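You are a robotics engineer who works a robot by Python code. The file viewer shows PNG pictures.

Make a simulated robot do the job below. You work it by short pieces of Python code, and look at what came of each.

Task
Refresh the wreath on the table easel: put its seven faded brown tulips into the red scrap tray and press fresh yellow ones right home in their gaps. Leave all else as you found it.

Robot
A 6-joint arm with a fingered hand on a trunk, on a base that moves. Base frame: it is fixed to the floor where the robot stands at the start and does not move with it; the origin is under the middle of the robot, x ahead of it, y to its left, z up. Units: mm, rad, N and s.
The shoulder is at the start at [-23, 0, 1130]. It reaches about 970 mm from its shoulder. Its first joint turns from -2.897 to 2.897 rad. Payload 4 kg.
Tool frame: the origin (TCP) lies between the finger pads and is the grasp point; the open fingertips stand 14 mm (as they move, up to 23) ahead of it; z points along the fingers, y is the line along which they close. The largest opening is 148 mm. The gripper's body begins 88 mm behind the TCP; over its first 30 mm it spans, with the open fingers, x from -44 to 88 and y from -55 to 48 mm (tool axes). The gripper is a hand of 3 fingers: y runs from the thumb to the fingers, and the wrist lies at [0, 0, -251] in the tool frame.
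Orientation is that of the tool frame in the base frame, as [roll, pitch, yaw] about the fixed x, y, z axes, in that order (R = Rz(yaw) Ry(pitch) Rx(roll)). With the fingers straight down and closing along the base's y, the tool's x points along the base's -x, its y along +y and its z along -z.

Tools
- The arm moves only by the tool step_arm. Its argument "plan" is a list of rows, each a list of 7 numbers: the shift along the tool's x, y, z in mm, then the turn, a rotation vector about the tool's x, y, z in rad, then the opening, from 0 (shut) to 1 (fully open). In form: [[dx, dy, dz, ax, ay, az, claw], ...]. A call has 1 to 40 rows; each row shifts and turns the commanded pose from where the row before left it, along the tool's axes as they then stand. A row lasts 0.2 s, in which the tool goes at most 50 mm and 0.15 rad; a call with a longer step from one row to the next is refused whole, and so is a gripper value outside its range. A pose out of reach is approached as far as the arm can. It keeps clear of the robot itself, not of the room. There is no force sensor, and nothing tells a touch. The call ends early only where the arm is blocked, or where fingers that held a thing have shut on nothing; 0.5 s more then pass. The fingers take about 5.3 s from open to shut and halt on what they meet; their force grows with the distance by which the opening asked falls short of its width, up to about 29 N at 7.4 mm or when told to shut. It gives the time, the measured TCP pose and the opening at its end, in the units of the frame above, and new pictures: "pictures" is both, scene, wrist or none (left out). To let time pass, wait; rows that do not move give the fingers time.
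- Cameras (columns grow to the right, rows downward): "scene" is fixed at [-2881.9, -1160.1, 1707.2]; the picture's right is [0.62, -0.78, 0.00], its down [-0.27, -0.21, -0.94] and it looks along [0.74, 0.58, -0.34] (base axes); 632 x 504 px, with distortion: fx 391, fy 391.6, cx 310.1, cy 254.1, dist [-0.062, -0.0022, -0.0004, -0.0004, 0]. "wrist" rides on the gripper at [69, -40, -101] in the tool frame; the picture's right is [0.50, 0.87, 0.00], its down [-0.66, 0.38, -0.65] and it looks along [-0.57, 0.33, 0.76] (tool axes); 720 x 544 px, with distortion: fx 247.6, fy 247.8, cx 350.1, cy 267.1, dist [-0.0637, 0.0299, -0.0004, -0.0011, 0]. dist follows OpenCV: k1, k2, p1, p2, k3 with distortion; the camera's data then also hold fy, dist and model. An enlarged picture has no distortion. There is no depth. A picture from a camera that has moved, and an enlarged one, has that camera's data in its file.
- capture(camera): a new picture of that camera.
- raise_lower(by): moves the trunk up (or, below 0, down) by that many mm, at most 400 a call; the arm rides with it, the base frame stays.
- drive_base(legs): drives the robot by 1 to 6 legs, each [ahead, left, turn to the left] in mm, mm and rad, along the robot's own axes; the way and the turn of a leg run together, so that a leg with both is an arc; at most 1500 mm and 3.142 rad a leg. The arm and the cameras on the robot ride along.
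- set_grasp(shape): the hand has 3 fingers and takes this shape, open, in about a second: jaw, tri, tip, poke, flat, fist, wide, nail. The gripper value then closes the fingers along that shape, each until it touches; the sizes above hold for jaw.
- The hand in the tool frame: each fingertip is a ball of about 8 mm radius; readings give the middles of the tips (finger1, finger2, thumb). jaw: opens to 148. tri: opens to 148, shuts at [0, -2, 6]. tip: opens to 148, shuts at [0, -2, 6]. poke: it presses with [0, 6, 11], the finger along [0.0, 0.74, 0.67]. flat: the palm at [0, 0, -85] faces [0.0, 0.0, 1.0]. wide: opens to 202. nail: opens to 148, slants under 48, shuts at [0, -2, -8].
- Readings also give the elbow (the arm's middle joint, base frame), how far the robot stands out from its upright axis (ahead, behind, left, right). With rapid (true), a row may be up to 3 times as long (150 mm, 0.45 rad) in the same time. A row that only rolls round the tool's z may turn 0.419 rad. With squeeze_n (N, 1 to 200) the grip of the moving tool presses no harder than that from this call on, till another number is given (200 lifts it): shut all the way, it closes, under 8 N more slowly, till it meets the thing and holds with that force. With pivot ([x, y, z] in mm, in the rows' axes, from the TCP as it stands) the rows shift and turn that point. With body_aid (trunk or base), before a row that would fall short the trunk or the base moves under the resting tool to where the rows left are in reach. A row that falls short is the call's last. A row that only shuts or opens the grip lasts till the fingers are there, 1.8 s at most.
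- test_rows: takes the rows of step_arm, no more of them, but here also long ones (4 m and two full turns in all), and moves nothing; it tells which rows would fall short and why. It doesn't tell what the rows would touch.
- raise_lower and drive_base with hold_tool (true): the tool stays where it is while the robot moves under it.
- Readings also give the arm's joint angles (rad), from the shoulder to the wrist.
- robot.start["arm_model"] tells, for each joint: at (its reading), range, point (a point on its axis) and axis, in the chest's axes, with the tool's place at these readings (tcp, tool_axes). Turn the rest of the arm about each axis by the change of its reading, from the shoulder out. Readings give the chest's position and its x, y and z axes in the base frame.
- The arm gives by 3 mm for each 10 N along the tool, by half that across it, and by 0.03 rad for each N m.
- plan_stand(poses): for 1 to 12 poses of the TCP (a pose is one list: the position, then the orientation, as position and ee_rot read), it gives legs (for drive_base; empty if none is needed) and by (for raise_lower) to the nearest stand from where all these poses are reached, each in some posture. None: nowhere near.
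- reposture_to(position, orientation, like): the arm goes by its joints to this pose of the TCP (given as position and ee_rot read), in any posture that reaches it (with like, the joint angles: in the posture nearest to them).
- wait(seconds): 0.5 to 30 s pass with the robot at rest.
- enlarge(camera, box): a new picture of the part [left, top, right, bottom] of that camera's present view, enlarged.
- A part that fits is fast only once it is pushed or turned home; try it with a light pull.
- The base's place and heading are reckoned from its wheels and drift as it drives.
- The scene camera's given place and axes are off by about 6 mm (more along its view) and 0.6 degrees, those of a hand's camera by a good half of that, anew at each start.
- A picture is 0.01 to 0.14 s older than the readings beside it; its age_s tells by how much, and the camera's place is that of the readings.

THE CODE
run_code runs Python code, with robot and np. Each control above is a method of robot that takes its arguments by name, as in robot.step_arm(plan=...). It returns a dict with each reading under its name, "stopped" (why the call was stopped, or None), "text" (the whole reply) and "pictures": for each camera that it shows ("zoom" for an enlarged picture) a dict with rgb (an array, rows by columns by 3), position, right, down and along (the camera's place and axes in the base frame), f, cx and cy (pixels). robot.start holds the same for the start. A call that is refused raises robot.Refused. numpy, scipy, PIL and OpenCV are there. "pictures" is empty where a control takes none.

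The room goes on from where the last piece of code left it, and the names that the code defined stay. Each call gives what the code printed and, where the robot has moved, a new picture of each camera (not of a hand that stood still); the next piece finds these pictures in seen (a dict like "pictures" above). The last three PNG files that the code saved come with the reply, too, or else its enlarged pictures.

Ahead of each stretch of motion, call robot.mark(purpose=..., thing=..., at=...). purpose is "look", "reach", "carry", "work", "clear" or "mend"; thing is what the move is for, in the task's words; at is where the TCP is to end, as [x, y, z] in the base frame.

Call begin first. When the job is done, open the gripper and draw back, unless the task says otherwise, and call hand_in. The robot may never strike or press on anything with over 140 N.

Request:
begin()

```text
The code runs in /workdir/runs/start0.
time_s: 0.0
position: [201.5, -366.9, 1293.5]
ee_rot: [3.141, 0.001, -3.141]
gripper_width: 148.0
shape: jaw
fingertips: [[70.8, 41.2, 6.8], [-70.7, 41.2, 5.8], [0.6, -83.0, 6.0]]
joint angles: [1.14, 0.068, 0.0, 1.41, 0.117, 1.609, -2.702]
elbow: [53.0, -58.8, 1494.7]
trunk travel left (down, up): [-279.0, 38.0]
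robot x, y, heading: [-0.2, 0.7, -0.002]
stands out: [284.0, 275.0, 361.0, 458.0]
chest position: [-53.3, 0.4, 1132.7]
chest axes: [[0.9918, 0.0, -0.1281], [0.0, 1.0, 0.0], [0.1281, 0.0, 0.9918]]
at 0 s; pictures: scene, wrist
```

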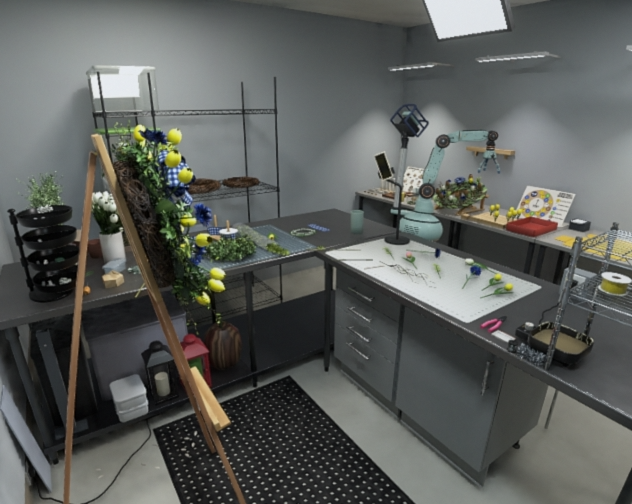

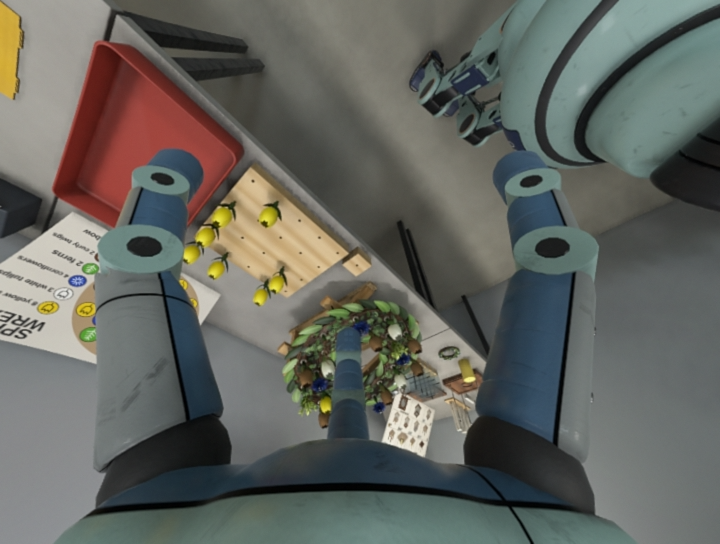

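```python
print(robot.start.keys())
for k,v in robot.start.items():
    if k not in('pictures',): print(k,v)
for c,p in robot.start['pictures'].items():
    print(c,{k:v for k,v in p.items() if k!='rgb'})
z=robot.enlarge(camera='scene',box=[420,150,580,260])
z2=robot.enlarge(camera='wrist',box=[270,270,440,440])
z3=robot.enlarge(camera='wrist',box=[170,150,380,320])
```

```text
dict_keys(['stopped', 'text', 'time_s', 'position', 'ee_rot', 'gripper_width', 'shape', 'fingertips', 'joint angles', 'elbow', 'trunk travel left (down, up)', 'robot x, y, heading', 'stands out', 'chest position', 'chest axes', 'pictures', 'arm_model'])
stopped None
text time_s: 0.0
position: [201.5, -366.9, 1293.5]
ee_rot: [3.141, 0.001, -3.141]
gripper_width: 148.0
shape: jaw
fingertips: [[70.8, 41.2, 6.8], [-70.7, 41.2, 5.8], [0.6, -83.0, 6.0]]
joint angles: [1.14, 0.068, 0.0, 1.41, 0.117, 1.609, -2.702]
elbow: [53.0, -58.8, 1494.7]
trunk travel left (down, up): [-279.0, 38.0]
robot x, y, heading: [-0.2, 0.7, -0.002]
stands out: [284.0, 275.0, 361.0, 458.0]
chest position: [-53.3, 0.4, 1132.7]
chest axes: [[0.9918, 0.0, -0.1281], [0.0, 1.0, 0.0], [0.1281, 0.0, 0.9918]]
time_s 0.0
position [201.5, -366.9, 1293.5]
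ee_rot [3.141, 0.001, -3.141]
gripper_width 148.0
shape jaw
fingertips [[70.8, 41.2, 6.8], [-70.7, 41.2, 5.8], [0.6, -83.0, 6.0]]
joint angles [1.14, 0.068, 0.0, 1.41, 0.117, 1.609, -2.702]
elbow [53.0, -58.8, 1494.7]
trunk travel left (down, up) [-279.0, 38.0]
robot x, y, heading [-0.2, 0.7, -0.002]
stands out [284.0, 275.0, 361.0, 458.0]
chest position [-53.3, 0.4, 1132.7]
chest axes [[0.9918, 0.0, -0.1281], [0.0, 1.0, 0.0], [0.1281, 0.0, 0.9918]]
arm_model {'at': [1.139, 0.06824, 0.0, 1.41023, 0.11659, 1.60884, -2.70194], 'range': [[-2.86234, 2.86234], [-1.46608, 2.05949], [0.0, 0.0], [0.03491, 2.56563], [-2.86234, 2.86234], [-2.00713, 2.00713], [-3.00197, 3.00197]], 'point': [[30.0, 0.0, -167.5], [30.0, 0.0, 0.0], [33.2, -7.0, 112.1], [56.6, -57.6, 370.9], [101.2, -154.4, 419.0], [199.1, -367.0, 440.7], [208.1, -367.0, 371.2]], 'axis': [[0.0, 0.0, -1.0], [0.9082, 0.4185, 0.0], [0.0, 0.0, 0.0], [0.9082, 0.4185, 0.0], [0.4168, -0.9043, 0.0922], [0.8976, 0.4254, 0.1157], [0.1279, -0.0001, -0.9918]], 'slides': [False, False, False, False, False, False, False], 'tcp': [231.2, -367.0, 192.0], 'tool_axes': [[-0.9918, 0.0002, -0.1279], [0.0002, 1.0, -0.0001], [0.1279, -0.0001, -0.9918]]}
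scene {'position': array([-2881.9, -1160.1,  1707.2]), 'right': array([ 0.6215, -0.7834,  0.    ]), 'down': array([-0.2671, -0.2119, -0.9401]), 'along': array([ 0.7365,  0.5843, -0.3409]), 'f': 391.0, 'cx': 310.1, 'cy': 254.1, 'fy': 391.6, 'dist': array([-0.062 , -0.0022, -0.0004, -0.0004,  0.    ]), 'model': 'radial', 'age_s': 0.062}
wrist {'position': array([ 132.4, -407.4, 1394.2]), 'right': array([-5.00e-01,  8.66e-01,  8.00e-04]), 'down': array([0.6559, 0.378 , 0.6535]), 'along': array([ 0.5655,  0.3272, -0.757 ]), 'f': 247.6, 'cx': 350.1, 'cy': 267.1, 'fy': 247.8, 'dist': array([-0.0637,  0.0299, -0.0004, -0.0011,  0.    ]), 'model': 'radial', 'age_s': 0.092}
at 0 s; pictures: 002_zoom.png, 003_zoom.png, 004_zoom.png
```

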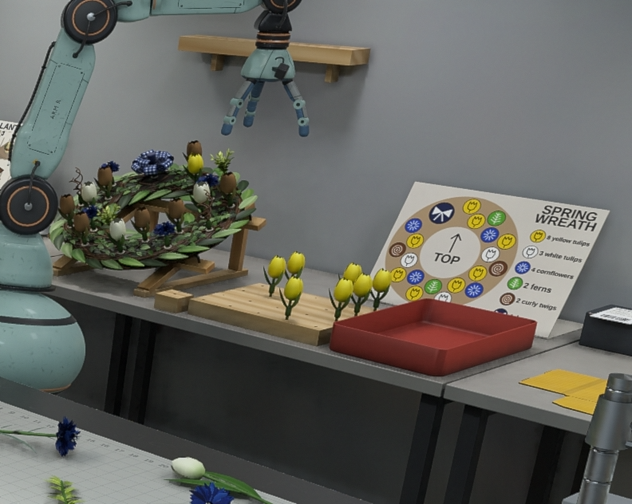

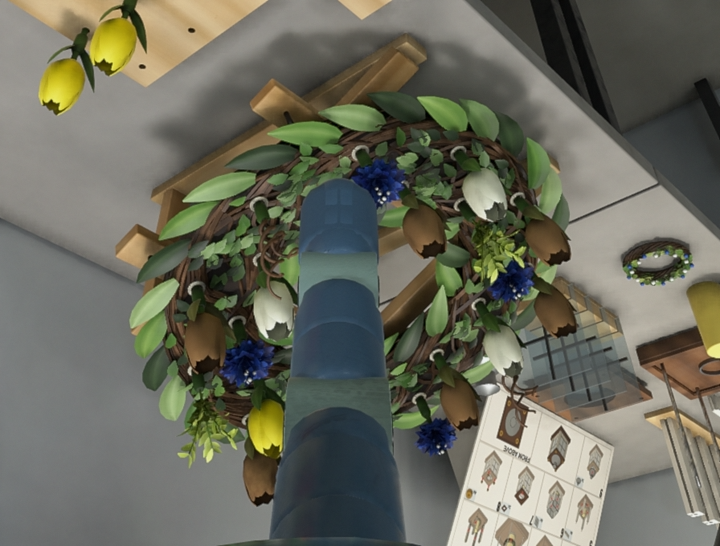

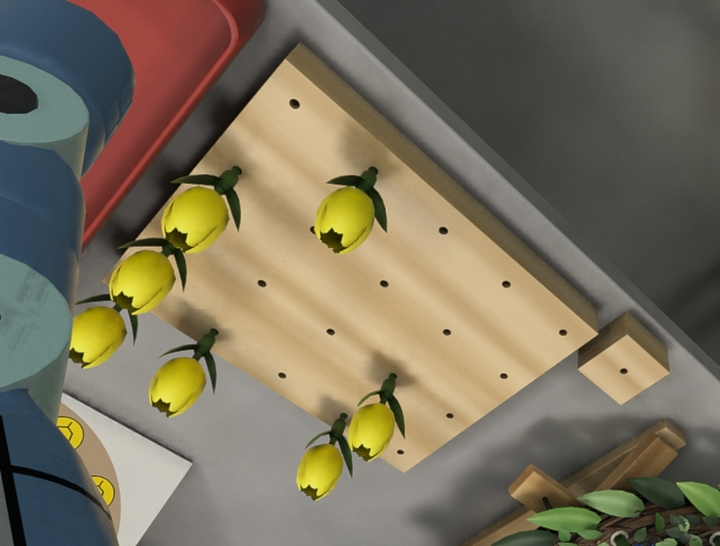

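```python
import pickle
S1=robot.enlarge(camera='scene',box=[425,165,495,221])['pictures']['zoom']
S2=robot.enlarge(camera='scene',box=[455,185,560,269])['pictures']['zoom']
S3=robot.enlarge(camera='scene',box=[500,175,580,239])['pictures']['zoom']
print({k:v for k,v in S1.items() if k!='rgb'},S1['rgb'].shape)
W0a=z2['pictures']['zoom'];W0b=z3['pictures']['zoom']
print({k:v for k,v in W0a.items() if k!='rgb'})
print({k:v for k,v in W0b.items() if k!='rgb'})
```

```text
{'position': array([-2881.9, -1160.1,  1707.2]), 'right': array([ 0.6215, -0.7834,  0.    ]), 'down': array([-0.2671, -0.2119, -0.9401]), 'along': array([ 0.7365,  0.5843, -0.3409]), 'f': 3396.2, 'cx': -1004.4, 'cy': 789.8, 'age_s': 0.062} (504, 632, 3)
{'position': array([ 132.4, -407.4, 1394.2]), 'right': array([-5.00e-01,  8.66e-01,  8.00e-04]), 'down': array([0.6559, 0.378 , 0.6535]), 'along': array([ 0.5655,  0.3272, -0.757 ]), 'f': 771.5, 'cx': 343.3, 'cy': -9.0, 'age_s': 0.092}
{'position': array([ 132.4, -407.4, 1394.2]), 'right': array([-5.00e-01,  8.66e-01,  8.00e-04]), 'down': array([0.6559, 0.378 , 0.6535]), 'along': array([ 0.5655,  0.3272, -0.757 ]), 'f': 774.0, 'cx': 602.1, 'cy': 376.5, 'age_s': 0.092}
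at 0 s; pictures: 005_zoom.png, 006_zoom.png, 007_zoom.png
```

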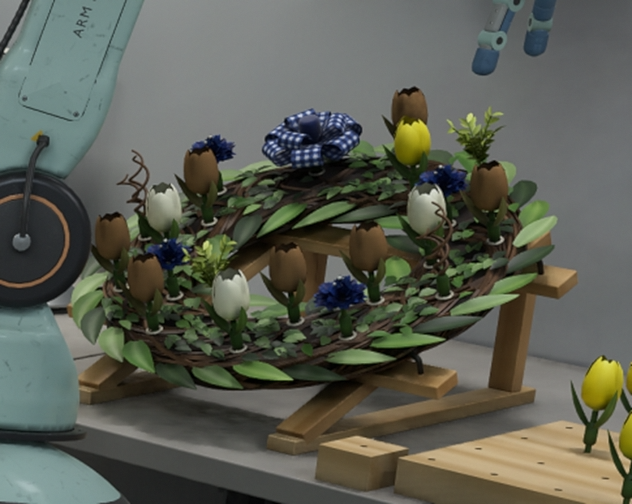

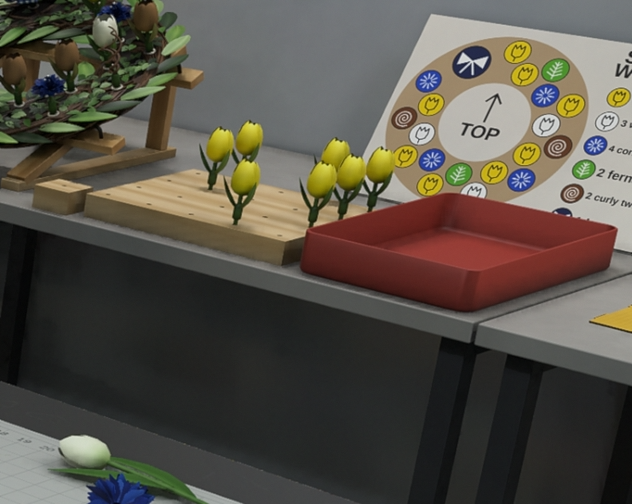

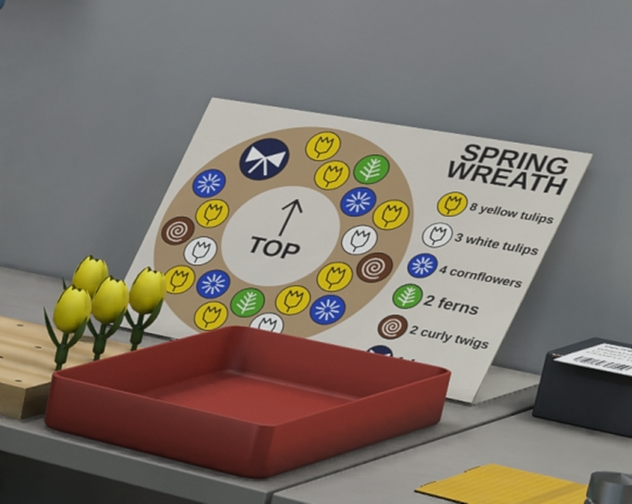

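```python
import cv2
from scipy.spatial.transform import Rotation as Ro
from scipy.optimize import least_squares
from PIL import Image
np.set_printoptions(precision=2,suppress=True,linewidth=160)
def camR(p): 
    M=np.array([p['right'],p['down'],p['along']]).T
    U,_,Vt=np.linalg.svd(M); return U@Vt
def ray(p,uv):
    if 'dist' in p and p['dist'] is not None:
        K=np.array([[p['f'],0,p['cx']],[0,p.get('fy',p['f']),p['cy']],[0,0,1]])
        x,y=cv2.undistortPoints(np.array([[uv]],float),K,np.array(p['dist']))[0,0]
    else:
        x,y=(uv[0]-p['cx'])/p['f'],(uv[1]-p['cy'])/p['f']
    d=camR(p)@np.array([x,y,1.]); return np.array(p['position'],float),d/np.linalg.norm(d)
def proj(p,X):
    X=np.atleast_2d(X).astype(float); c=(X-p['position'])@camR(p)
    if 'dist' in p and p['dist'] is not None:
        K=np.array([[p['f'],0,p['cx']],[0,p.get('fy',p['f']),p['cy']],[0,0,1]])
        return cv2.projectPoints(c,np.zeros(3),np.zeros(3),K,np.array(p['dist']))[0][:,0].squeeze()
    return (c[:,:2]/c[:,2:]*p['f']+[p['cx'],p['cy']]).squeeze()
def tri(obs):
    A=np.zeros((3,3));b=np.zeros(3);rs=[ray(p,uv) for p,uv in obs]
    for o,d in rs:
        M=np.eye(3)-np.outer(d,d);A+=M;b+=M@o
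    X=np.linalg.solve(A,b)
    return X,[float(np.linalg.norm(np.cross(X-o,d))) for o,d in rs]
def onplane(p,uv,P0,n=(0,0,1)):
    o,d=ray(p,uv);n=np.array(n,float)
    if np.isscalar(P0): P0=np.array([0,0,P0])
    return o+d*((P0-o)@n)/(d@n)
pairs={'wh_b':((231,293),(484,193)),'wh_b_s':((238,349),(459,153)),'brA':((287,266),(424,230)),'corn_s':((347,338),(361,153)),
'brC':((146,277),(547,240)),'brC_s':((153,331),(518,200)),'brD':((112,236),(555,312)),'wh_l':((163,207),(503,350)),
'brE':((201,171),(459,403)),'brE_s':((209,223),(437,357)),'brF':((489,186),(205,340)),'brF_s':((495,240),(196,289)),'wh_r':((426,208),(273,310)),
'twig_s':((444,296),(259,203)),'yel':((412,142),(266,427)),'brG':((409,109),(260,476))}
T={}
for k,(a,b) in pairs.items():
    X,e=tri([(S1,a),(W0a,b)]);T[k]=X;print(k,X,np.round(e,1))
pairs={'y1':((245,177),(344,218)),'y2':((321,179),(195,218)),'y3':((350,172),(141,281)),'y4':((379,165),(97,336)),'y5':((335,156),(177,386)),'y6':((220,144),(371,431)),'y7':((249,138),(320,471)),'y1b':((236,224),(373,170)),'y6b':((210,189),(392,376)),'cube':((62,185),(624,371)),'bc':((86,193),(597,333)),'bc2':((283,240),(288,61))}
for k,(a,b) in pairs.items():
    X,e=tri([(S2,a),(W0b,b)]);T[k]=X;print(k,X,np.round(e,1))
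S4=robot.enlarge(camera='scene',box=[455,125,525,181])['pictures']['zoom']
print(proj(S4,np.array(robot.start['position'])+np.array(robot.start['fingertips'])@Ro.from_euler('xyz',robot.start['ee_rot']).as_matrix().T))
```

```text
wh_b [ 555.79  -25.58 1009.78] [1.1 1.1]
wh_b_s [580.54 -28.76 950.41] [4.3 4.3]
brA [ 593.    -65.14 1036.82] [1.8 1.8]
corn_s [ 601.12 -125.67  972.38] [7.2 7.2]
brC [ 589.96   73.59 1007.3 ] [0.3 0.3]
brC_s [615.36  70.52 948.54] [2.1 2.1]
brD [ 661.6   139.13 1029.98] [2.3 2.3]
wh_l [ 704.92  103.59 1058.33] [2.7 2.7]
brE [ 762.3    87.86 1090.55] [2.5 2.5]
brE_s [ 787.88   83.41 1034.59] [0.8 0.8]
brF [ 690.37 -214.55 1122.09] [8.1 8.1]
brF_s [ 733.72 -214.88 1061.43] [9.7 9.7]
wh_r [ 666.27 -167.55 1097.9 ] [5.1 5.1]
twig_s [ 657.22 -195.65 1014.44] [8.6 8.6]
yel [ 758.36 -121.5  1146.65] [2.7 2.7]
brG [ 790.08 -107.03 1173.39] [0.1 0.1]
y1 [ 436.17 -439.82  949.4 ] [13.6 13.6]
y2 [ 490.03 -525.61  946.05] [15.2 15.2]
y3 [ 562.59 -548.32  944.5 ] [15. 15.]
y4 [ 634.99 -570.53  942.62] [16.4 16.4]
y5 [ 652.68 -508.42  945.05] [15.7 15.7]
y6 [ 607.46 -361.52  955.18] [13.7 13.7]
y7 [ 679.17 -383.4   953.02] [14.7 14.7]
y1b [ 433.66 -437.88  881.87] [14.6 14.6]
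y6b [ 606.3  -358.54  886.84] [13.3 13.3]
cube [ 493.77 -184.27  890.76] [7.1 7.1]
bc [ 471.28 -225.13  889.38] [8.4 8.4]
bc2 [ 390.15 -510.93  878.94] [14.1 14.1]
[[174.93 444.6 ]
 [223.75 424.92]
 [350.84 447.49]]
at 0 s; pictures: 008_zoom.png
```

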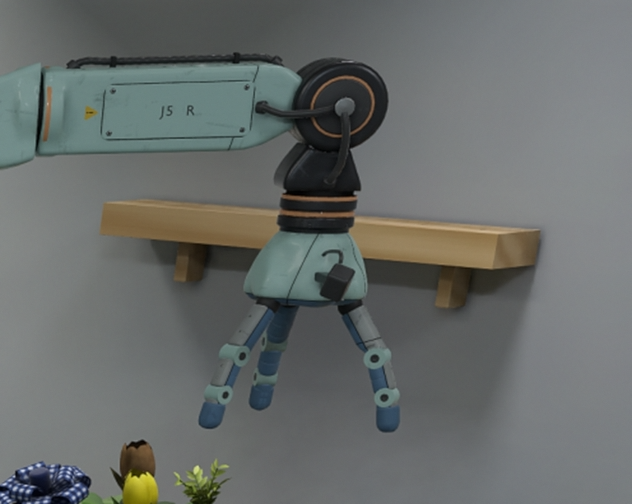

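```python
def toolR(r): return Ro.from_euler('xyz',r['ee_rot']).as_matrix()
tips0=np.array(robot.start['position'])+np.array(robot.start['fingertips'])@toolR(robot.start).T
def adj(p,rv,dp=(0,0,0)):
    q=dict(p);R=Ro.from_rotvec(rv).as_matrix()@camR(p)
    q['right'],q['down'],q['along']=R.T; q['position']=np.array(p['position'])+dp; return q
obs_t=np.array([(210.5,418.5),(260.5,398.5),(387,421)])
PA={'wh_b':((231,293),(484,193)),'wh_b_s':((238,349),(459,153)),'brA':((287,266),(424,230)),'corn_s':((347,338),(361,153)),
'brC':((146,277),(547,240)),'brC_s':((153,331),(518,200)),'brD':((112,236),(555,312)),'wh_l':((163,207),(503,350)),
'brE':((201,171),(459,403)),'brE_s':((209,223),(437,357)),'brF':((489,186),(205,340)),'brF_s':((495,240),(196,289)),'wh_r':((426,208),(273,310)),
'twig_s':((444,296),(259,203)),'yel':((412,142),(266,427)),'brG':((409,109),(260,476))}
PB=pairs
def res(x):
    r=list((proj(adj(S4,x[:3]),tips0)-obs_t).ravel())
    for S,W,P in((S1,W0a,PA),(S2,W0b,PB)):
        for k,(a,b) in P.items():
            o1,d1=ray(adj(S,x[:3]),a);o2,d2=ray(adj(W,x[3:6]),b);n=np.cross(d1,d2);n/=np.linalg.norm(n)
            r.append((o2-o1)@n/2)
    return np.r_[r,x[:3]/0.01,x[3:6]/0.005]
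s=least_squares(res,np.zeros(6));print(s.x*57.3,s.fun)
scv=s.x[:3]
for S,W,P in((S1,W0a,PA),(S2,W0b,PB)):
    for k,(a,b) in P.items():
        X,e=tri([(adj(S,scv),a),(adj(W,s.x[3:6]),b)]);T[k]=X;print(k,X,np.round(e,1))
for k in['wh_b','brC','brE','brF']:
    d=T[k]-T[k+'_s'];print(k,d,np.linalg.norm(d),d/np.linalg.norm(d))
P=np.array([T[k] for k in T if k.endswith('_s')]);u,sv,vt=np.linalg.svd(P-P.mean(0));print(vt[2],sv)
```

```text
[-0.09  0.41  0.45  0.02  0.41  0.4 ] [-0.37  0.09 -1.07  0.17  0.66  0.1  -0.79  1.04 -0.88  1.23  0.23  1.23  0.03 -0.46  0.16  1.75 -0.24  0.07 -0.94  0.13 -0.31 -1.26 -0.53 -0.38 -1.01  0.14
 -0.19  0.21  0.35  0.87  0.15 -0.97 -0.65 -0.51 -0.15  0.72  0.78  0.06  1.42  1.38]
wh_b [589.06  14.8  972.12] [0.8 0.8]
wh_b_s [611.61   9.66 911.64] [1. 1.]
brA [636.01 -22.91 997.16] [0.9 0.9]
corn_s [638.31 -89.74 932.25] [1.2 1.2]
brC [621.93 117.21 970.96] [0.2 0.2]
brC_s [646.49 112.83 910.43] [1.2 1.2]
brD [698.82 187.06 993.85] [0. 0.]
wh_l [ 752.53  154.66 1020.5 ] [0.5 0.5]
brE [ 823.05  143.54 1051.23] [0.2 0.2]
brE_s [847.89 137.75 992.56] [1.7 1.7]
brF [ 775.35 -169.54 1076.1 ] [0.2 0.2]
brF_s [ 802.5  -175.64 1017.22] [0.1 0.1]
wh_r [ 739.07 -121.96 1053.07] [0.9 0.9]
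twig_s [ 705.96 -160.35  972.95] [0.1 0.1]
yel [ 871.88  -59.41 1096.68] [0.3 0.3]
brG [ 925.46  -36.51 1121.78] [1.3 1.3]
y1 [ 443.12 -425.06  923.87] [0.5 0.5]
y2 [ 493.28 -512.14  924.7 ] [0.4 0.4]
y3 [ 565.12 -534.36  924.24] [1. 1.]
y4 [ 636.29 -555.99  923.33] [0.1 0.1]
y5 [ 658.69 -493.13  922.89] [0.2 0.2]
y6 [ 627.91 -341.53  924.15] [0.2 0.2]
y7 [ 699.63 -363.84  923.14] [0.3 0.3]
y1b [ 439.04 -423.19  855.74] [0.9 0.9]
y6b [ 623.2  -339.06  855.59] [0.2 0.2]
cube [ 512.05 -157.66  855.02] [1. 1.]
bc [ 486.91 -201.02  854.94] [0.7 0.7]
bc2 [ 391.44 -498.31  856.25] [0.5 0.5]
wh_b [-22.55   5.14  60.48] 64.75174933772864 [-0.35  0.08  0.93]
brC [-24.55   4.38  60.53] 65.46673148463606 [-0.38  0.07  0.92]
brE [-24.84   5.78  58.67] 63.97025348030414 [-0.39  0.09  0.92]
brF [-27.15   6.1   58.88] 65.124282987335 [-0.42  0.09  0.9 ]
[-0.39  0.12  0.91] [305.89 233.85   2.94]
at 0 s; pictures: none, as the robot has not moved
```

```python
wv0=s.x[3:6].copy()
W0c=robot.enlarge(camera='wrist',box=[0,0,300,227])['pictures']['zoom']
W0d=robot.enlarge(camera='wrist',box=[360,0,720,272])['pictures']['zoom']
S5=robot.enlarge(camera='scene',box=[370,160,510,290])['pictures']['zoom']
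```

```text
at 0 s; pictures: 009_zoom.png, 010_zoom.png, 011_zoom.png
```

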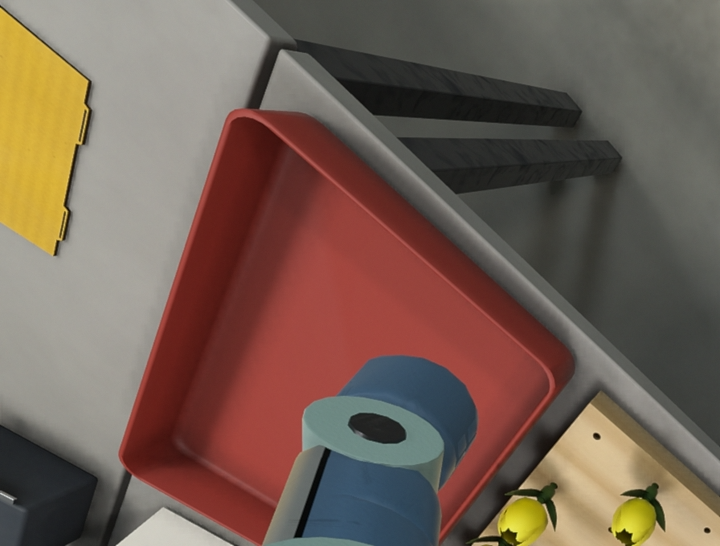

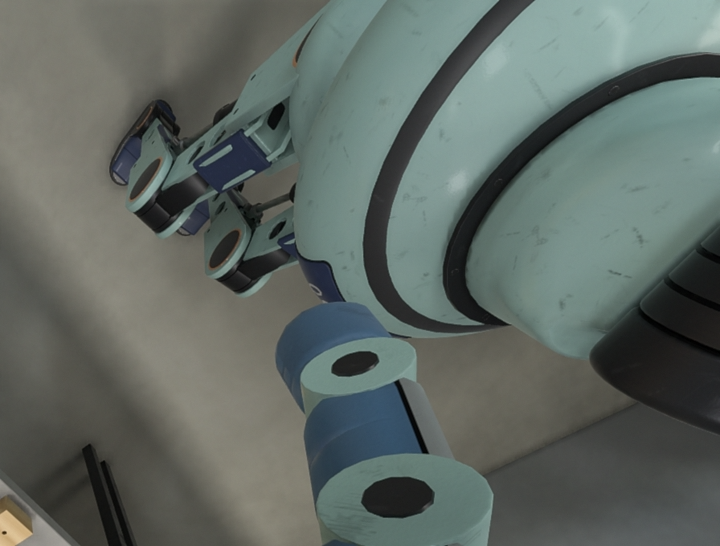

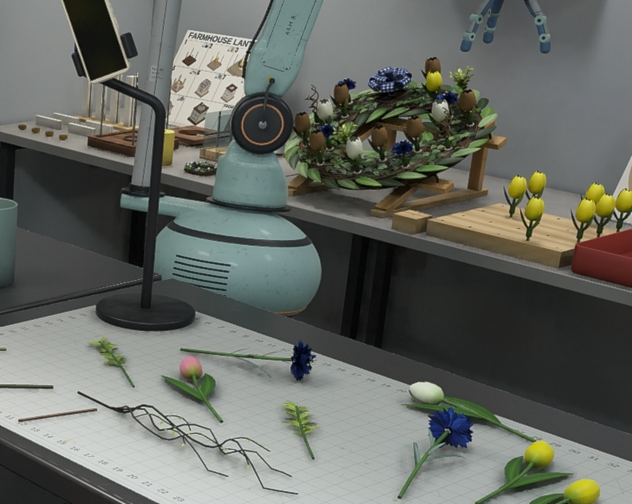

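```python
Sa=lambda p:adj(p,scv)
Wa=lambda p:adj(p,wv0)
for k,(S,a,b) in {'tray_fr':(S3,(266,426),(232,112)),'tray_br':(S3,(449,372),(121,463)),'tray_fl':(S3,(50,375),(554,384)),'table_c':(S2,(474,322),(281,50))}.items():
    X,e=tri([(Sa(S),a),(Wa(W0c),b)]);T[k]=X;print(k,X,np.round(e,1))
zt=826
W0=robot.start['pictures']['wrist']
for uv in [(281,50),(600,372),(715,478)]: print(onplane(Wa(W0c),uv,zt))
for uv in [(470,5),(655,182)]: print(onplane(Wa(W0a),uv,zt))
holes=[(294,104),(443,230),(506,284),(563,332),(262,283),(384,284),(446,332),(504,376),(330,332),(449,415),(282,375),(400,452)]
H=np.array([onplane(Wa(W0b),h,855.5) for h in holes]);print(H)
d=H[3]-H[0];print(np.degrees(np.arctan2(d[0],d[1])),np.linalg.norm(d)/4)
# torso front
for z in (800,850): print('torso',onplane(Wa(W0d),(297,250),z),onplane(Wa(W0d),(330,305),z))
AM=robot.start['arm_model']
def fk(q,cp,ca):
    R=np.eye(3);t=np.zeros(3);pts=[]
    for i in range(7):
        a=np.array(AM['axis'][i]);p=np.array(AM['point'][i]);pts.append(R@p+t)
        if np.linalg.norm(a)<.5: continue
        Ri=Ro.from_rotvec(a/np.linalg.norm(a)*(q[i]-AM['at'][i])).as_matrix()
        t=t+R@(p-Ri@p);R=R@Ri
    C=np.array(ca).T
    return cp+C@(R@np.array(AM['tcp'])+t), C@R@np.array(AM['tool_axes']).T,[cp+C@p for p in pts]
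r0=robot.start
print(fk(r0['joint angles'],np.array(r0['chest position']),r0['chest axes']))
```

```text
tray_fr [ 310.48 -745.99  879.77] [4.5 4.5]
tray_br [ 653.27 -856.6   878.14] [0.9 0.9]
tray_fl [ 379.6  -526.17  877.62] [1.7 1.7]
table_c [ 278.13 -759.98  818.69] [0.3 0.3]
[ 276.38 -755.79  826.  ]
[ 372.77 -505.67  826.  ]
[ 415.59 -371.84  826.  ]
[501.98 -43.   826.  ]
[622.74 328.05 826.  ]
[[ 419.19 -487.09  855.5 ]
 [ 459.63 -357.67  855.5 ]
 [ 480.46 -292.76  855.5 ]
 [ 500.54 -228.07  855.5 ]
 [ 581.09 -467.5   855.5 ]
 [ 531.31 -380.08  855.5 ]
 [ 551.77 -316.13  855.5 ]
 [ 571.9  -250.6   855.5 ]
 [ 602.47 -403.27  855.5 ]
 [ 642.42 -274.67  855.5 ]
 [ 672.36 -425.82  855.5 ]
 [ 713.78 -296.84  855.5 ]]
17.43683481766688 67.87255502092526
torso [ 52.16 -68.44 800.  ] [ 69.06  12.23 800.  ]
torso [ 58.91 -96.96 850.  ] [ 74.39 -23.08 850.  ]
(array([ 200.33, -366.72, 1293.74]), array([[-1.,  0.,  0.],
       [ 0.,  1., -0.],
       [-0., -0., -1.]]), [array([-45.  ,   0.4 , 962.73]), array([ -23.55,    0.4 , 1128.86]), array([  -6.03,   -6.58, 1239.63]), array([  50.26,  -57.15, 1493.34]), array([ 100.55, -153.97, 1535.39]), array([ 200.23, -366.66, 1544.51]), array([ 200.29, -366.67, 1474.43])])
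at 0 s; pictures: none, as the robot has not moved
```

```python
psi=np.radians(-17.44);U=np.array([np.cos(psi),np.sin(psi),0]);V=np.array([-np.sin(psi),np.cos(psi),0]);Z=np.array([0,0,1.])
n=vt[2]*np.sign(vt[2][2]);P0=P.mean(0);print(n,np.degrees(np.arccos(n[2])),np.degrees(np.arctan2(-n[1],-n[0])))
e1=np.cross(Z,n);e1/=np.linalg.norm(e1);e2=np.cross(n,e1);print(e1,e2) # e1 right, e2 up
fl={'A':((287,266),65),'B':((367,246),65),'C':((146,277),65),'D':((112,236),65),'E':((201,171),65),'F':((489,186),65),'G':((409,109),65),
'wb':((231,293),65),'wl':((163,207),65),'wr':((426,208),65),'yel':((412,142),65),'c1':((347,338),0),'c2':((174,297),0),'c3':((213,148),50),'c4':((443,181),50),
't1':((444,296),0),'t2':((143,240),0),'f1':((213,258),50),'f2':((476,135),55),'bow':((312,137),40)}
L={}
for k,(uv,h) in fl.items():
    X=onplane(Sa(S1),uv,P0+n*h,n)-n*h;L[k]=X;print(k,X,np.array([(X-P0)@e1,(X-P0)@e2]))
img=np.full((800,800,3),255,np.uint8)
c=np.mean([[(X-P0)@e1,(X-P0)@e2] for X in L.values()],0)
for k,X in L.items():
    p=(int(400+2*((X-P0)@e1-c[0])),int(400-2*((X-P0)@e2-c[1])))
    r={'c':23,'f':25,'t':12,'b':50}.get(k[0],18)
    cv2.circle(img,p,2*r,(150,80,0) if k.isupper() else (0,0,200),2);cv2.putText(img,k,p,0,.6,(0,0,0),1)
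Image.fromarray(img).save('lay.png')
```

```text
[-0.39  0.12  0.91] 24.120493416492828 -17.67887874285684
[-0.3  -0.95  0.  ] [ 0.87 -0.28  0.41]
A [664.83 -29.1  937.63] [ 14.79 -45.39]
B [698.67 -95.64 961.11] [67.92 12.07]
C [647.47 109.06 911.43] [-111.57 -109.49]
D [723.91 178.89 934.55] [-201.31  -52.92]
E [845.15 134.24 992.34] [-195.59   88.5 ]
F [ 802.62 -176.83 1016.49] [113.71 147.61]
G [ 953.89  -42.68 1062.78] [-60.04 260.88]
wb [617.97   8.59 912.51] [  -6.89 -106.85]
wl [777.19 146.65 961.66] [-186.78   13.43]
wr [ 765.11 -128.94  993.98] [79.46 92.51]
yel [ 889.17  -69.56 1038.83] [-14.78 202.27]
c1 [633.46 -92.38 932.85] [ 84.61 -57.08]
c2 [706.15 115.06 935.65] [-135.1   -50.23]
c3 [ 914.06  152.19 1019.3 ] [-233.61  154.46]
c4 [ 837.35 -117.78 1023.28] [ 46.9  164.22]
t1 [ 705.77 -160.53  972.96] [127.59  41.08]
t2 [813.82 195.07 970.7 ] [-244.03   35.55]
f1 [703.05  64.57 941.19] [-86.06 -36.66]
f2 [ 914.7  -123.58 1057.07] [ 28.93 246.89]
bow [ 945.69   59.12 1045.45] [-154.55  218.45]
at 0 s; pictures: lay.png
```

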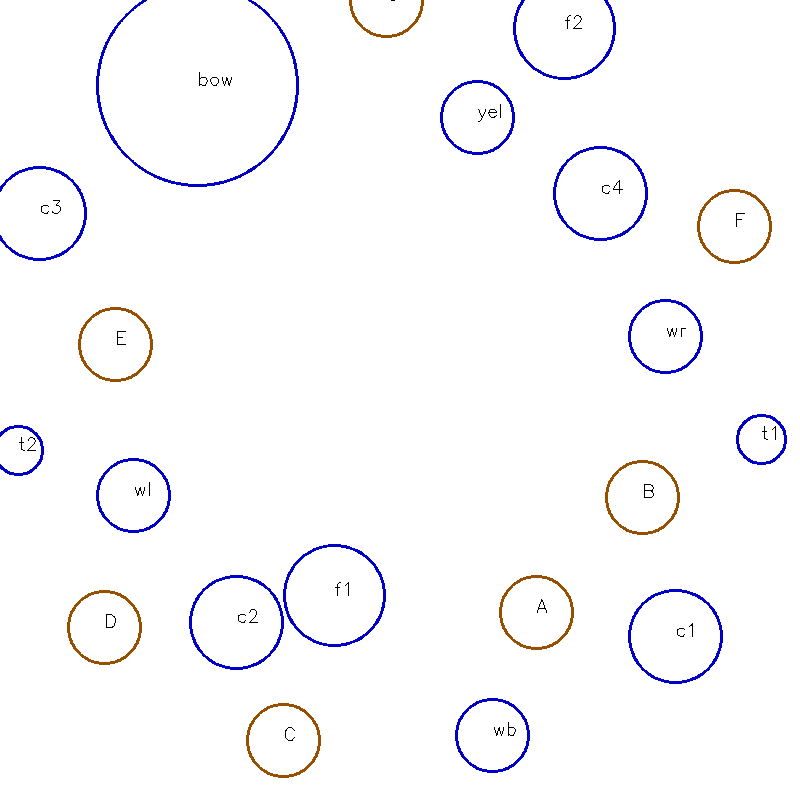

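```python
goal=265*U[:2]-30*V[:2];th=psi
c_,s_=np.cos(-th/2),np.sin(-th/2)
al=np.array([[c_,-s_],[s_,c_]])@goal/np.sinc(th/2/np.pi)
endp=np.r_[goal,0]+Ro.from_euler('z',th).apply(robot.start['position'])
robot.mark(purpose='reach',thing='wreath on the table easel',at=[float(v) for v in endp])
r=robot.drive_base(legs=[[float(al[0]),float(al[1]),float(th)]])
print(goal,al);print(r['text'])
last=r
W1=robot.capture(camera='wrist')['pictures']['wrist']
W1a=robot.enlarge(camera='wrist',box=[340,170,640,397])['pictures']['zoom']
W1b=robot.enlarge(camera='wrist',box=[270,60,510,241])['pictures']['zoom']
```

```text
[ 243.83 -108.04] [258.39 -70.1 ]
time_s: 2.2
position: [321.2, -517.4, 1292.5]
ee_rot: [-3.141, 0.0, 2.841]
gripper_width: 148.0
shape: jaw
fingertips: [[70.8, 41.2, 6.8], [-70.7, 41.2, 5.8], [0.6, -83.0, 6.0]]
joint angles: [1.14, 0.068, 0.0, 1.41, 0.117, 1.609, -2.702]
elbow: [269.9, -175.8, 1494.7]
trunk travel left (down, up): [-279.0, 38.0]
robot x, y, heading: [236.9, -106.3, -0.304]
stands out: [284.0, 275.0, 361.0, 458.0]
chest position: [188.5, -92.1, 1134.1]
chest axes: [[0.9467, -0.2952, -0.1287], [0.2977, 0.9547, 0.0002], [0.1228, -0.0385, 0.9917]]
at 2 s; pictures: scene, wrist, 014_zoom.png, 015_zoom.png
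```

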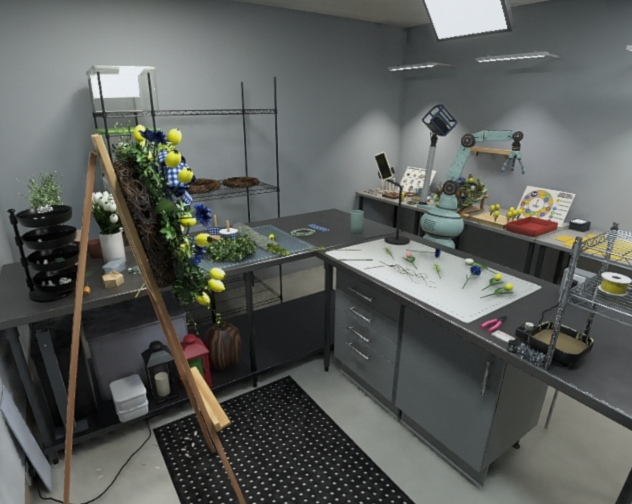

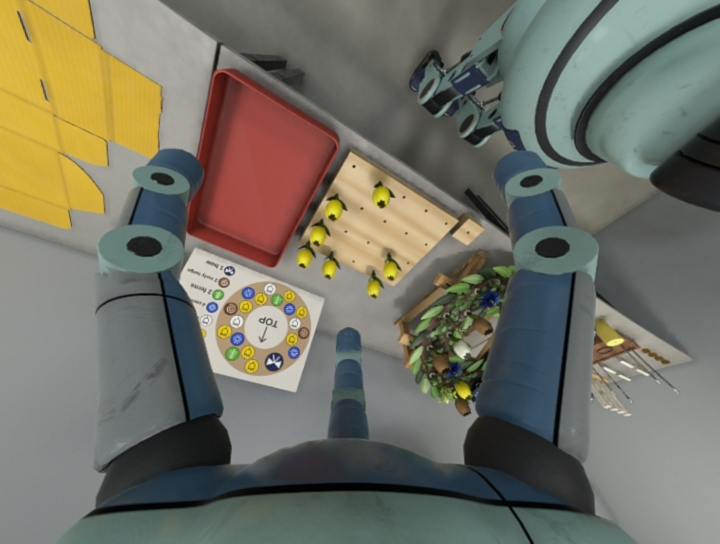

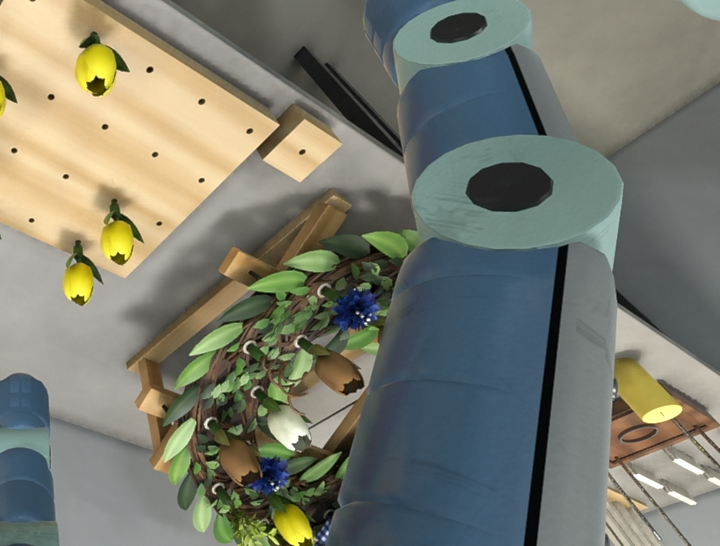

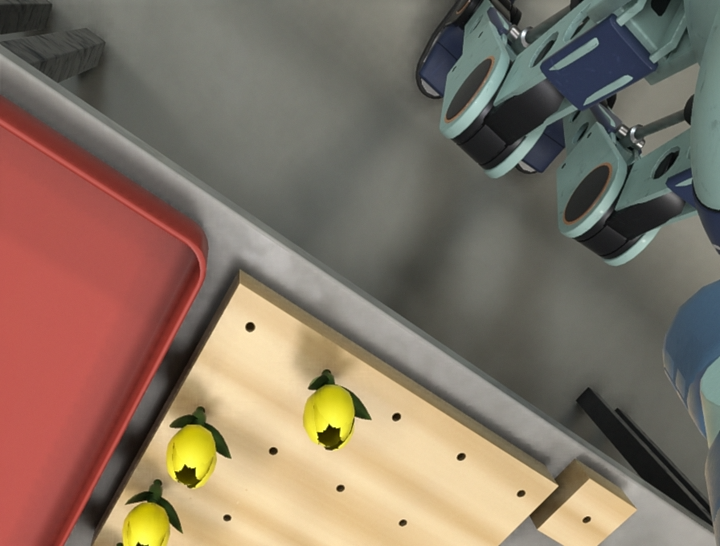

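```python
CAL=np.r_[camR(W0).T@wv0,0,0,0]
def wc(p,cal=None):
    cal=CAL if cal is None else cal
    R=camR(p);q=dict(p);R2=R@Ro.from_rotvec(cal[:3]).as_matrix()
    q['right'],q['down'],q['along']=R2.T;q['position']=np.array(p['position'])+R@cal[3:6];return q
def zoom(cx,cy,w=120,cam='wrist'):
    Wd,Hh=(720,544) if cam=='wrist' else (632,504)
    h=w*Hh/Wd;l=np.clip(cx-w/2,0,Wd-w);t=np.clip(cy-h/2,0,Hh-h)
    return robot.enlarge(camera=cam,box=[int(round(l)),int(round(t)),int(round(l+w)),int(round(t+h))])['pictures']['zoom']
def draw(p,pts,name,col=(255,0,255),lab=None,corr=True):
    im=np.ascontiguousarray(p['rgb']).copy()
    if len(pts):
        uv=np.atleast_2d(proj(wc(p) if corr else p,np.array(pts)))
        for i,(u,v) in enumerate(uv):
            if abs(u)<5000 and abs(v)<5000:
                cv2.drawMarker(im,(int(round(u)),int(round(v))),col,0,9,1)
                if lab: cv2.putText(im,str(lab[i]),(int(u)+5,int(v)-5),0,.4,col,1)
    Image.fromarray(im).save(name);return im
W1c=zoom(380,225,220);W1d=zoom(462,345,200)
draw(W1c,list(H)+[T['y%d'%i] for i in range(1,8)],'a.png')
draw(W1d,list(L.values())+[L[k]+65*n for k in'BFG'],'b.png',lab=list(L)+list('BFG'))
S6=zoom(515,155,70,'scene')
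tipsW=lambda r:np.array(r['position'])+np.array(r['fingertips'])@toolR(r).T
draw(Sa(S6),tipsW(last),'c.png',corr=False)
```

```text
at 2 s; pictures: a.png, b.png, c.png
```

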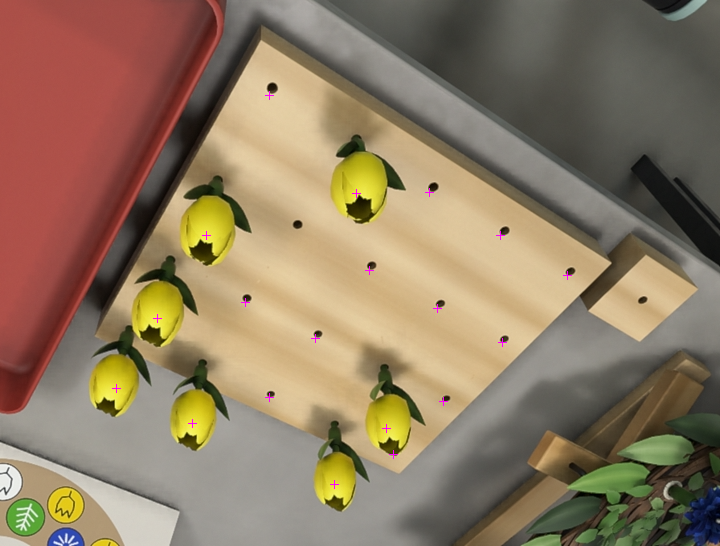

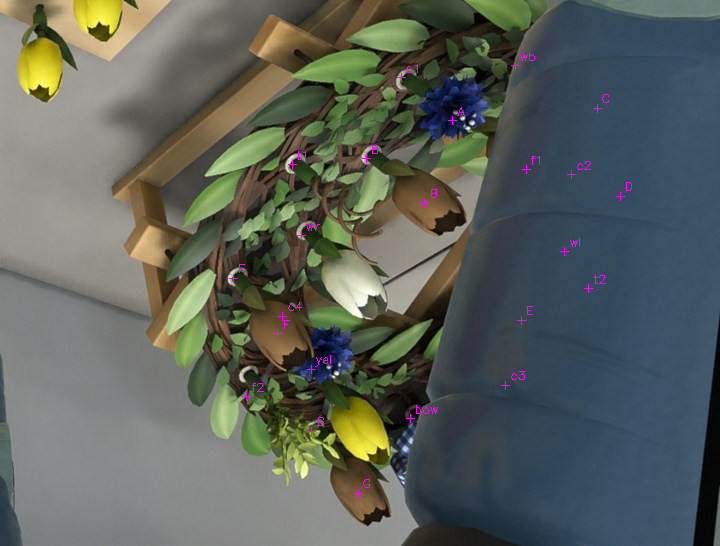

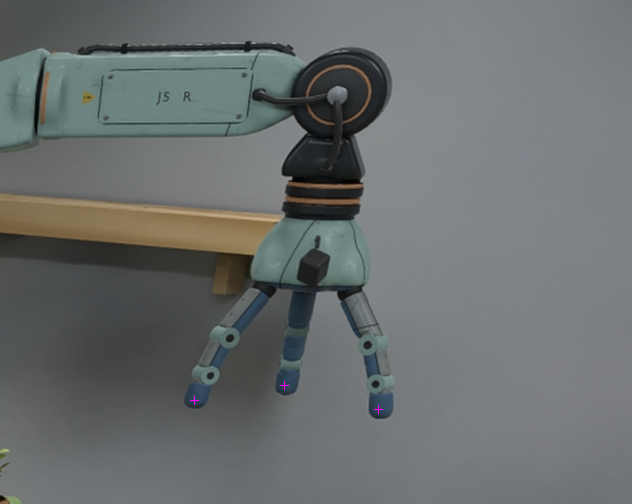

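```python
from scipy.spatial.transform import Slerp
def Rw(phi,nn=None):
    nn=n if nn is None else nn
    a=np.cross(Z,nn);a/=np.linalg.norm(a);b=np.cross(nn,a)
    return Ro.from_rotvec(nn*np.radians(phi)).as_matrix()@np.array([-b,-a,-nn]).T
def Rv(phi): return Ro.from_rotvec(Z*np.radians(phi)).as_matrix()@np.array([-U,V,-Z]).T
for k in 'ABCDEFG':
    out=[]
    for phi in range(-60,61,15):
        R=Rw(phi);m=99
        for t in([.866,.5,0],[-.866,.5,0],[0,-1,0]):
            f=L[k]+R@t*36
            for j,X in L.items():
                if j!=k: m=min(m,np.linalg.norm(X-f)-10-{'c':23,'f':25,'t':18,'b':50}.get(j[0],18))
        out.append(round(m))
    print(k,out)
CMD={'p':np.array(last['position'],float),'R':toolR(last),'g':1.0}
def mkpath(wps,rad=40):
    # wps: list of (p,R,g); corners are rounded
    pts=[(CMD['p'],CMD['R'],CMD['g'])]+list(wps)
    Pn=np.array([w[0] for w in pts],float);N=len(pts)
    sl=Slerp(np.arange(N),Ro.from_matrix([w[1] for w in pts]))
    ln=np.linalg.norm(np.diff(Pn,axis=0),axis=1)+1e-6
    ts=np.linspace(0,N-1,200*(N-1)+1)
    X=np.stack([np.interp(ts,np.arange(N),Pn[:,i]) for i in range(3)],1)
    rads=[rad]*N if np.isscalar(rad) else [0]+list(rad)+[0]
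    for i in range(1,N-1):
        a=min(rads[i]/ln[i-1],.5);b=min(rads[i]/ln[i],.5)
        if a<=0: continue
        A=Pn[i]+(Pn[i-1]-Pn[i])*a;B=Pn[i]+(Pn[i+1]-Pn[i])*b
        m=(ts>i-a)&(ts<i+b);s_=np.where(ts[m]<i,.5*(ts[m]-i+a)/a,.5+.5*(ts[m]-i)/b)[:,None]
        X[m]=(1-s_)**2*A+2*s_*(1-s_)*Pn[i]+s_**2*B
    return ts,X,sl,[w[2] for w in pts]
def mkrows(wps,v=45,rad=40,w=0.13,v0=14,v1=10,acc=14):
    ts,X,sl,G=mkpath(wps,rad);Rs=sl(ts)
    ds=np.linalg.norm(np.diff(X,axis=0),axis=1);da=(Rs[:-1].inv()*Rs[1:]).magnitude()
    d=np.maximum(np.maximum(ds,da*45/w),1e-7)
    vs=np.array([v]*len(wps) if np.isscalar(v) else v,float)
    seg=np.minimum(ts[:-1].astype(int),len(wps)-1);vv=vs[seg].copy()
    vv[0]=min(vv[0],v0);vv[-1]=min(vv[-1],v1)
    for i in range(1,len(vv)): vv[i]=min(vv[i],np.sqrt(vv[i-1]**2+2*acc*d[i]))
    for i in range(len(vv)-2,-1,-1): vv[i]=min(vv[i],np.sqrt(vv[i+1]**2+2*acc*d[i]))
    tt=np.r_[0,np.cumsum(d/vv)];k=max(1,int(np.ceil(tt[-1]-1e-6)))
    rows=[];p,R=CMD['p'],CMD['R'];poses=[]
    for j in range(1,k+1):
        t=min(np.interp(tt[-1]*j/k,tt,ts),ts[-1]);q=np.array([np.interp(t,ts,X[:,i]) for i in range(3)]);R2=sl(t).as_matrix()
        g=G[min(int(np.ceil(t-1e-9)),len(G)-1)]
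        rows.append([float(x) for x in np.r_[R.T@(q-p),Ro.from_matrix(R.T@R2).as_rotvec(),g]]);p,R=q,R2;poses.append((q,R2,g))
    return rows,poses
def rep(r):
    dp=toolR(r).T@(np.array(r['position'])-CMD['p']);dr=Ro.from_matrix(CMD['R'].T@toolR(r)).as_rotvec()*1000
    print('t',r['time_s'],'pos',r['position'],'err(tool)',dp,'mrad',np.round(dr),'w',r['gripper_width'],'tips',r['fingertips'],'stopped',r['stopped'])
def run(rows,poses,**kw):
    global last
    r=robot.step_arm(plan=rows,**kw);last=r
    CMD['p'],CMD['R'],CMD['g']=poses[-1]
    rep(r)
    if r['stopped']: print(r['text']);raise RuntimeError('stopped')
    return r
def go(wps,squeeze_n=None,**kw):
    rows,poses=mkrows(wps,**kw)
    return run(rows,poses,**({'squeeze_n':squeeze_n} if squeeze_n else {}))
def mark(p,t,at): robot.mark(purpose=p,thing=t,at=[float(x) for x in at])
GO=56/148
rows,poses=mkrows([(L['B']+n*175,Rw(-30),GO)]);print(len(rows));print(robot.test_rows(plan=rows)['text'])
```

```text
A [16, 13, 6, 2, 3, 1, 5, 13, 16]
B [5, 12, 17, 14, 9, 4, 3, 2, 5]
C [7, 6, 0, -5, -4, 1, 9, 12, 7]
D [7, 4, 6, 1, -3, -1, 5, 14, 7]
E [17, 18, 11, 8, 7, 9, 12, 12, 17]
F [2, 8, 9, 3, 1, 4, 3, 0, 2]
G [11, 8, 8, 11, 17, 24, 23, 15, 11]
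15
would fall short: row 5, 6, 7, 8, 9, 10, 11, 12, 13, 14, 15 (row 5: the arm would meet the robot's body; short by 5.0 mm and 0.0 rad; another posture of the arm reaches the last pose; with body_aid the robot looks for a place from which the rows are in reach)
fingertips at the last pose, as now bent (base frame): [[619.0, 4.0, 1101.0], [704.0, -98.0, 1151.0], [576.0, -131.0, 1100.0]]
at 2 s; pictures: scene, wrist
```

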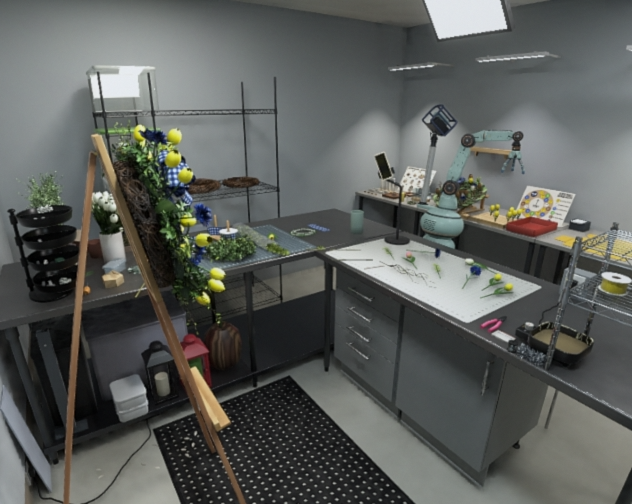

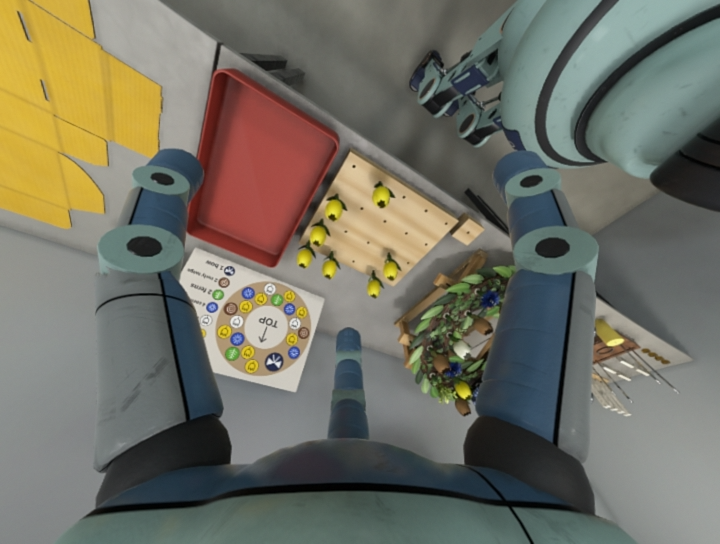

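```python
def ik(p,R,q0=None):
    q0=np.array(last['joint angles']) if q0 is None else q0
    def f(q):
        a,b,_=fk(q,np.array(last['chest position']),last['chest axes'])
        return np.r_[a-p,300*Ro.from_matrix(R.T@b).as_rotvec(),q[2]]
    s=least_squares(f,q0);return s.x,s.cost
PH={'A':-50,'B':-30,'C':-50,'D':-60,'E':-50,'F':-35,'G':-30}
for k in PH:
    for h in(70,205):
        print(k,h,*ik(L[k]+n*h,Rw(PH[k])))
def uvz(u,v,z): return u*U+v*V+z*Z
def test(wps):
    p,R=CMD['p'],CMD['R'];rows=[]
    for q,R2,g in wps:
        rows.append([float(x) for x in np.r_[R.T@(q-p),Ro.from_matrix(R.T@R2).as_rotvec(),g]]);p,R=q,R2
    return robot.test_rows(plan=rows)['text'].split('\n')[0]
via=(uvz(680,-250,1220),Rv(-20),GO)
for k in PH:
    print(k,test([via,(L['B']+n*205,Rw(-30),GO),(L[k]+n*205,Rw(PH[k]),GO),(L[k]+n*65,Rw(PH[k]),GO)]))
```

```text
A 70 [ 2.48 -2.27  0.    2.33 -0.73  3.65 -3.91] 2.240856464405478e-23
A 205 [ 2.32 -1.9   0.    2.27  1.64  2.75 -1.45] 1.6711406620794384e-23
B 70 [ 2.69 -2.18  0.    2.25 -0.51  3.63 -4.25] 1.0989327227458655e-25
B 205 [-0.56 -0.25 -0.    2.2  -0.42  0.76 -0.24] 1.0490327146387878e-25
C 70 [ 2.13 -0.49  0.    4.53  2.41  0.72 -5.44] 6.724001969849253e-26
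C 205 [ 1.96 -2.03  0.    2.13 -1.34  3.66 -4.02] 1.4318709929837448e-26
D 70 [ 2.12 -2.17  0.    1.8  -0.68  3.94 -3.22] 9.53401732471098e-27
D 205 [ 1.98 -1.91  0.    1.75 -0.95  3.77 -3.41] 2.7832032944656286e-26
E 70 [ 2.31 -1.9  -0.    1.43 -0.51  4.07 -3.4 ] 3.000222652852964e-26
E 205 [ 2.21 -1.67 -0.    1.38 -3.8   2.38 -6.63] 1.566415884845298e-26
F 70 [-0.24  0.2   0.    1.85 -0.23  0.57 -0.55] 4.0799565557202974e-26
F 205 [-0.28 -0.04 -0.    1.8  -0.2   0.87 -0.58] 6.269606125652311e-26
G 70 [-0.49  0.6   0.    1.06 -0.3   1.01 -0.46] 1.457561707799689e-24
G 205 [-0.55  0.43 -0.    1.   -0.29  1.24 -0.46] 2.210437576246376e-26
A every row is in reach
B every row is in reach
C every row is in reach
D every row is in reach
E every row is in reach
F every row is in reach
G every row is in reach
at 2 s; pictures: scene, wrist
```

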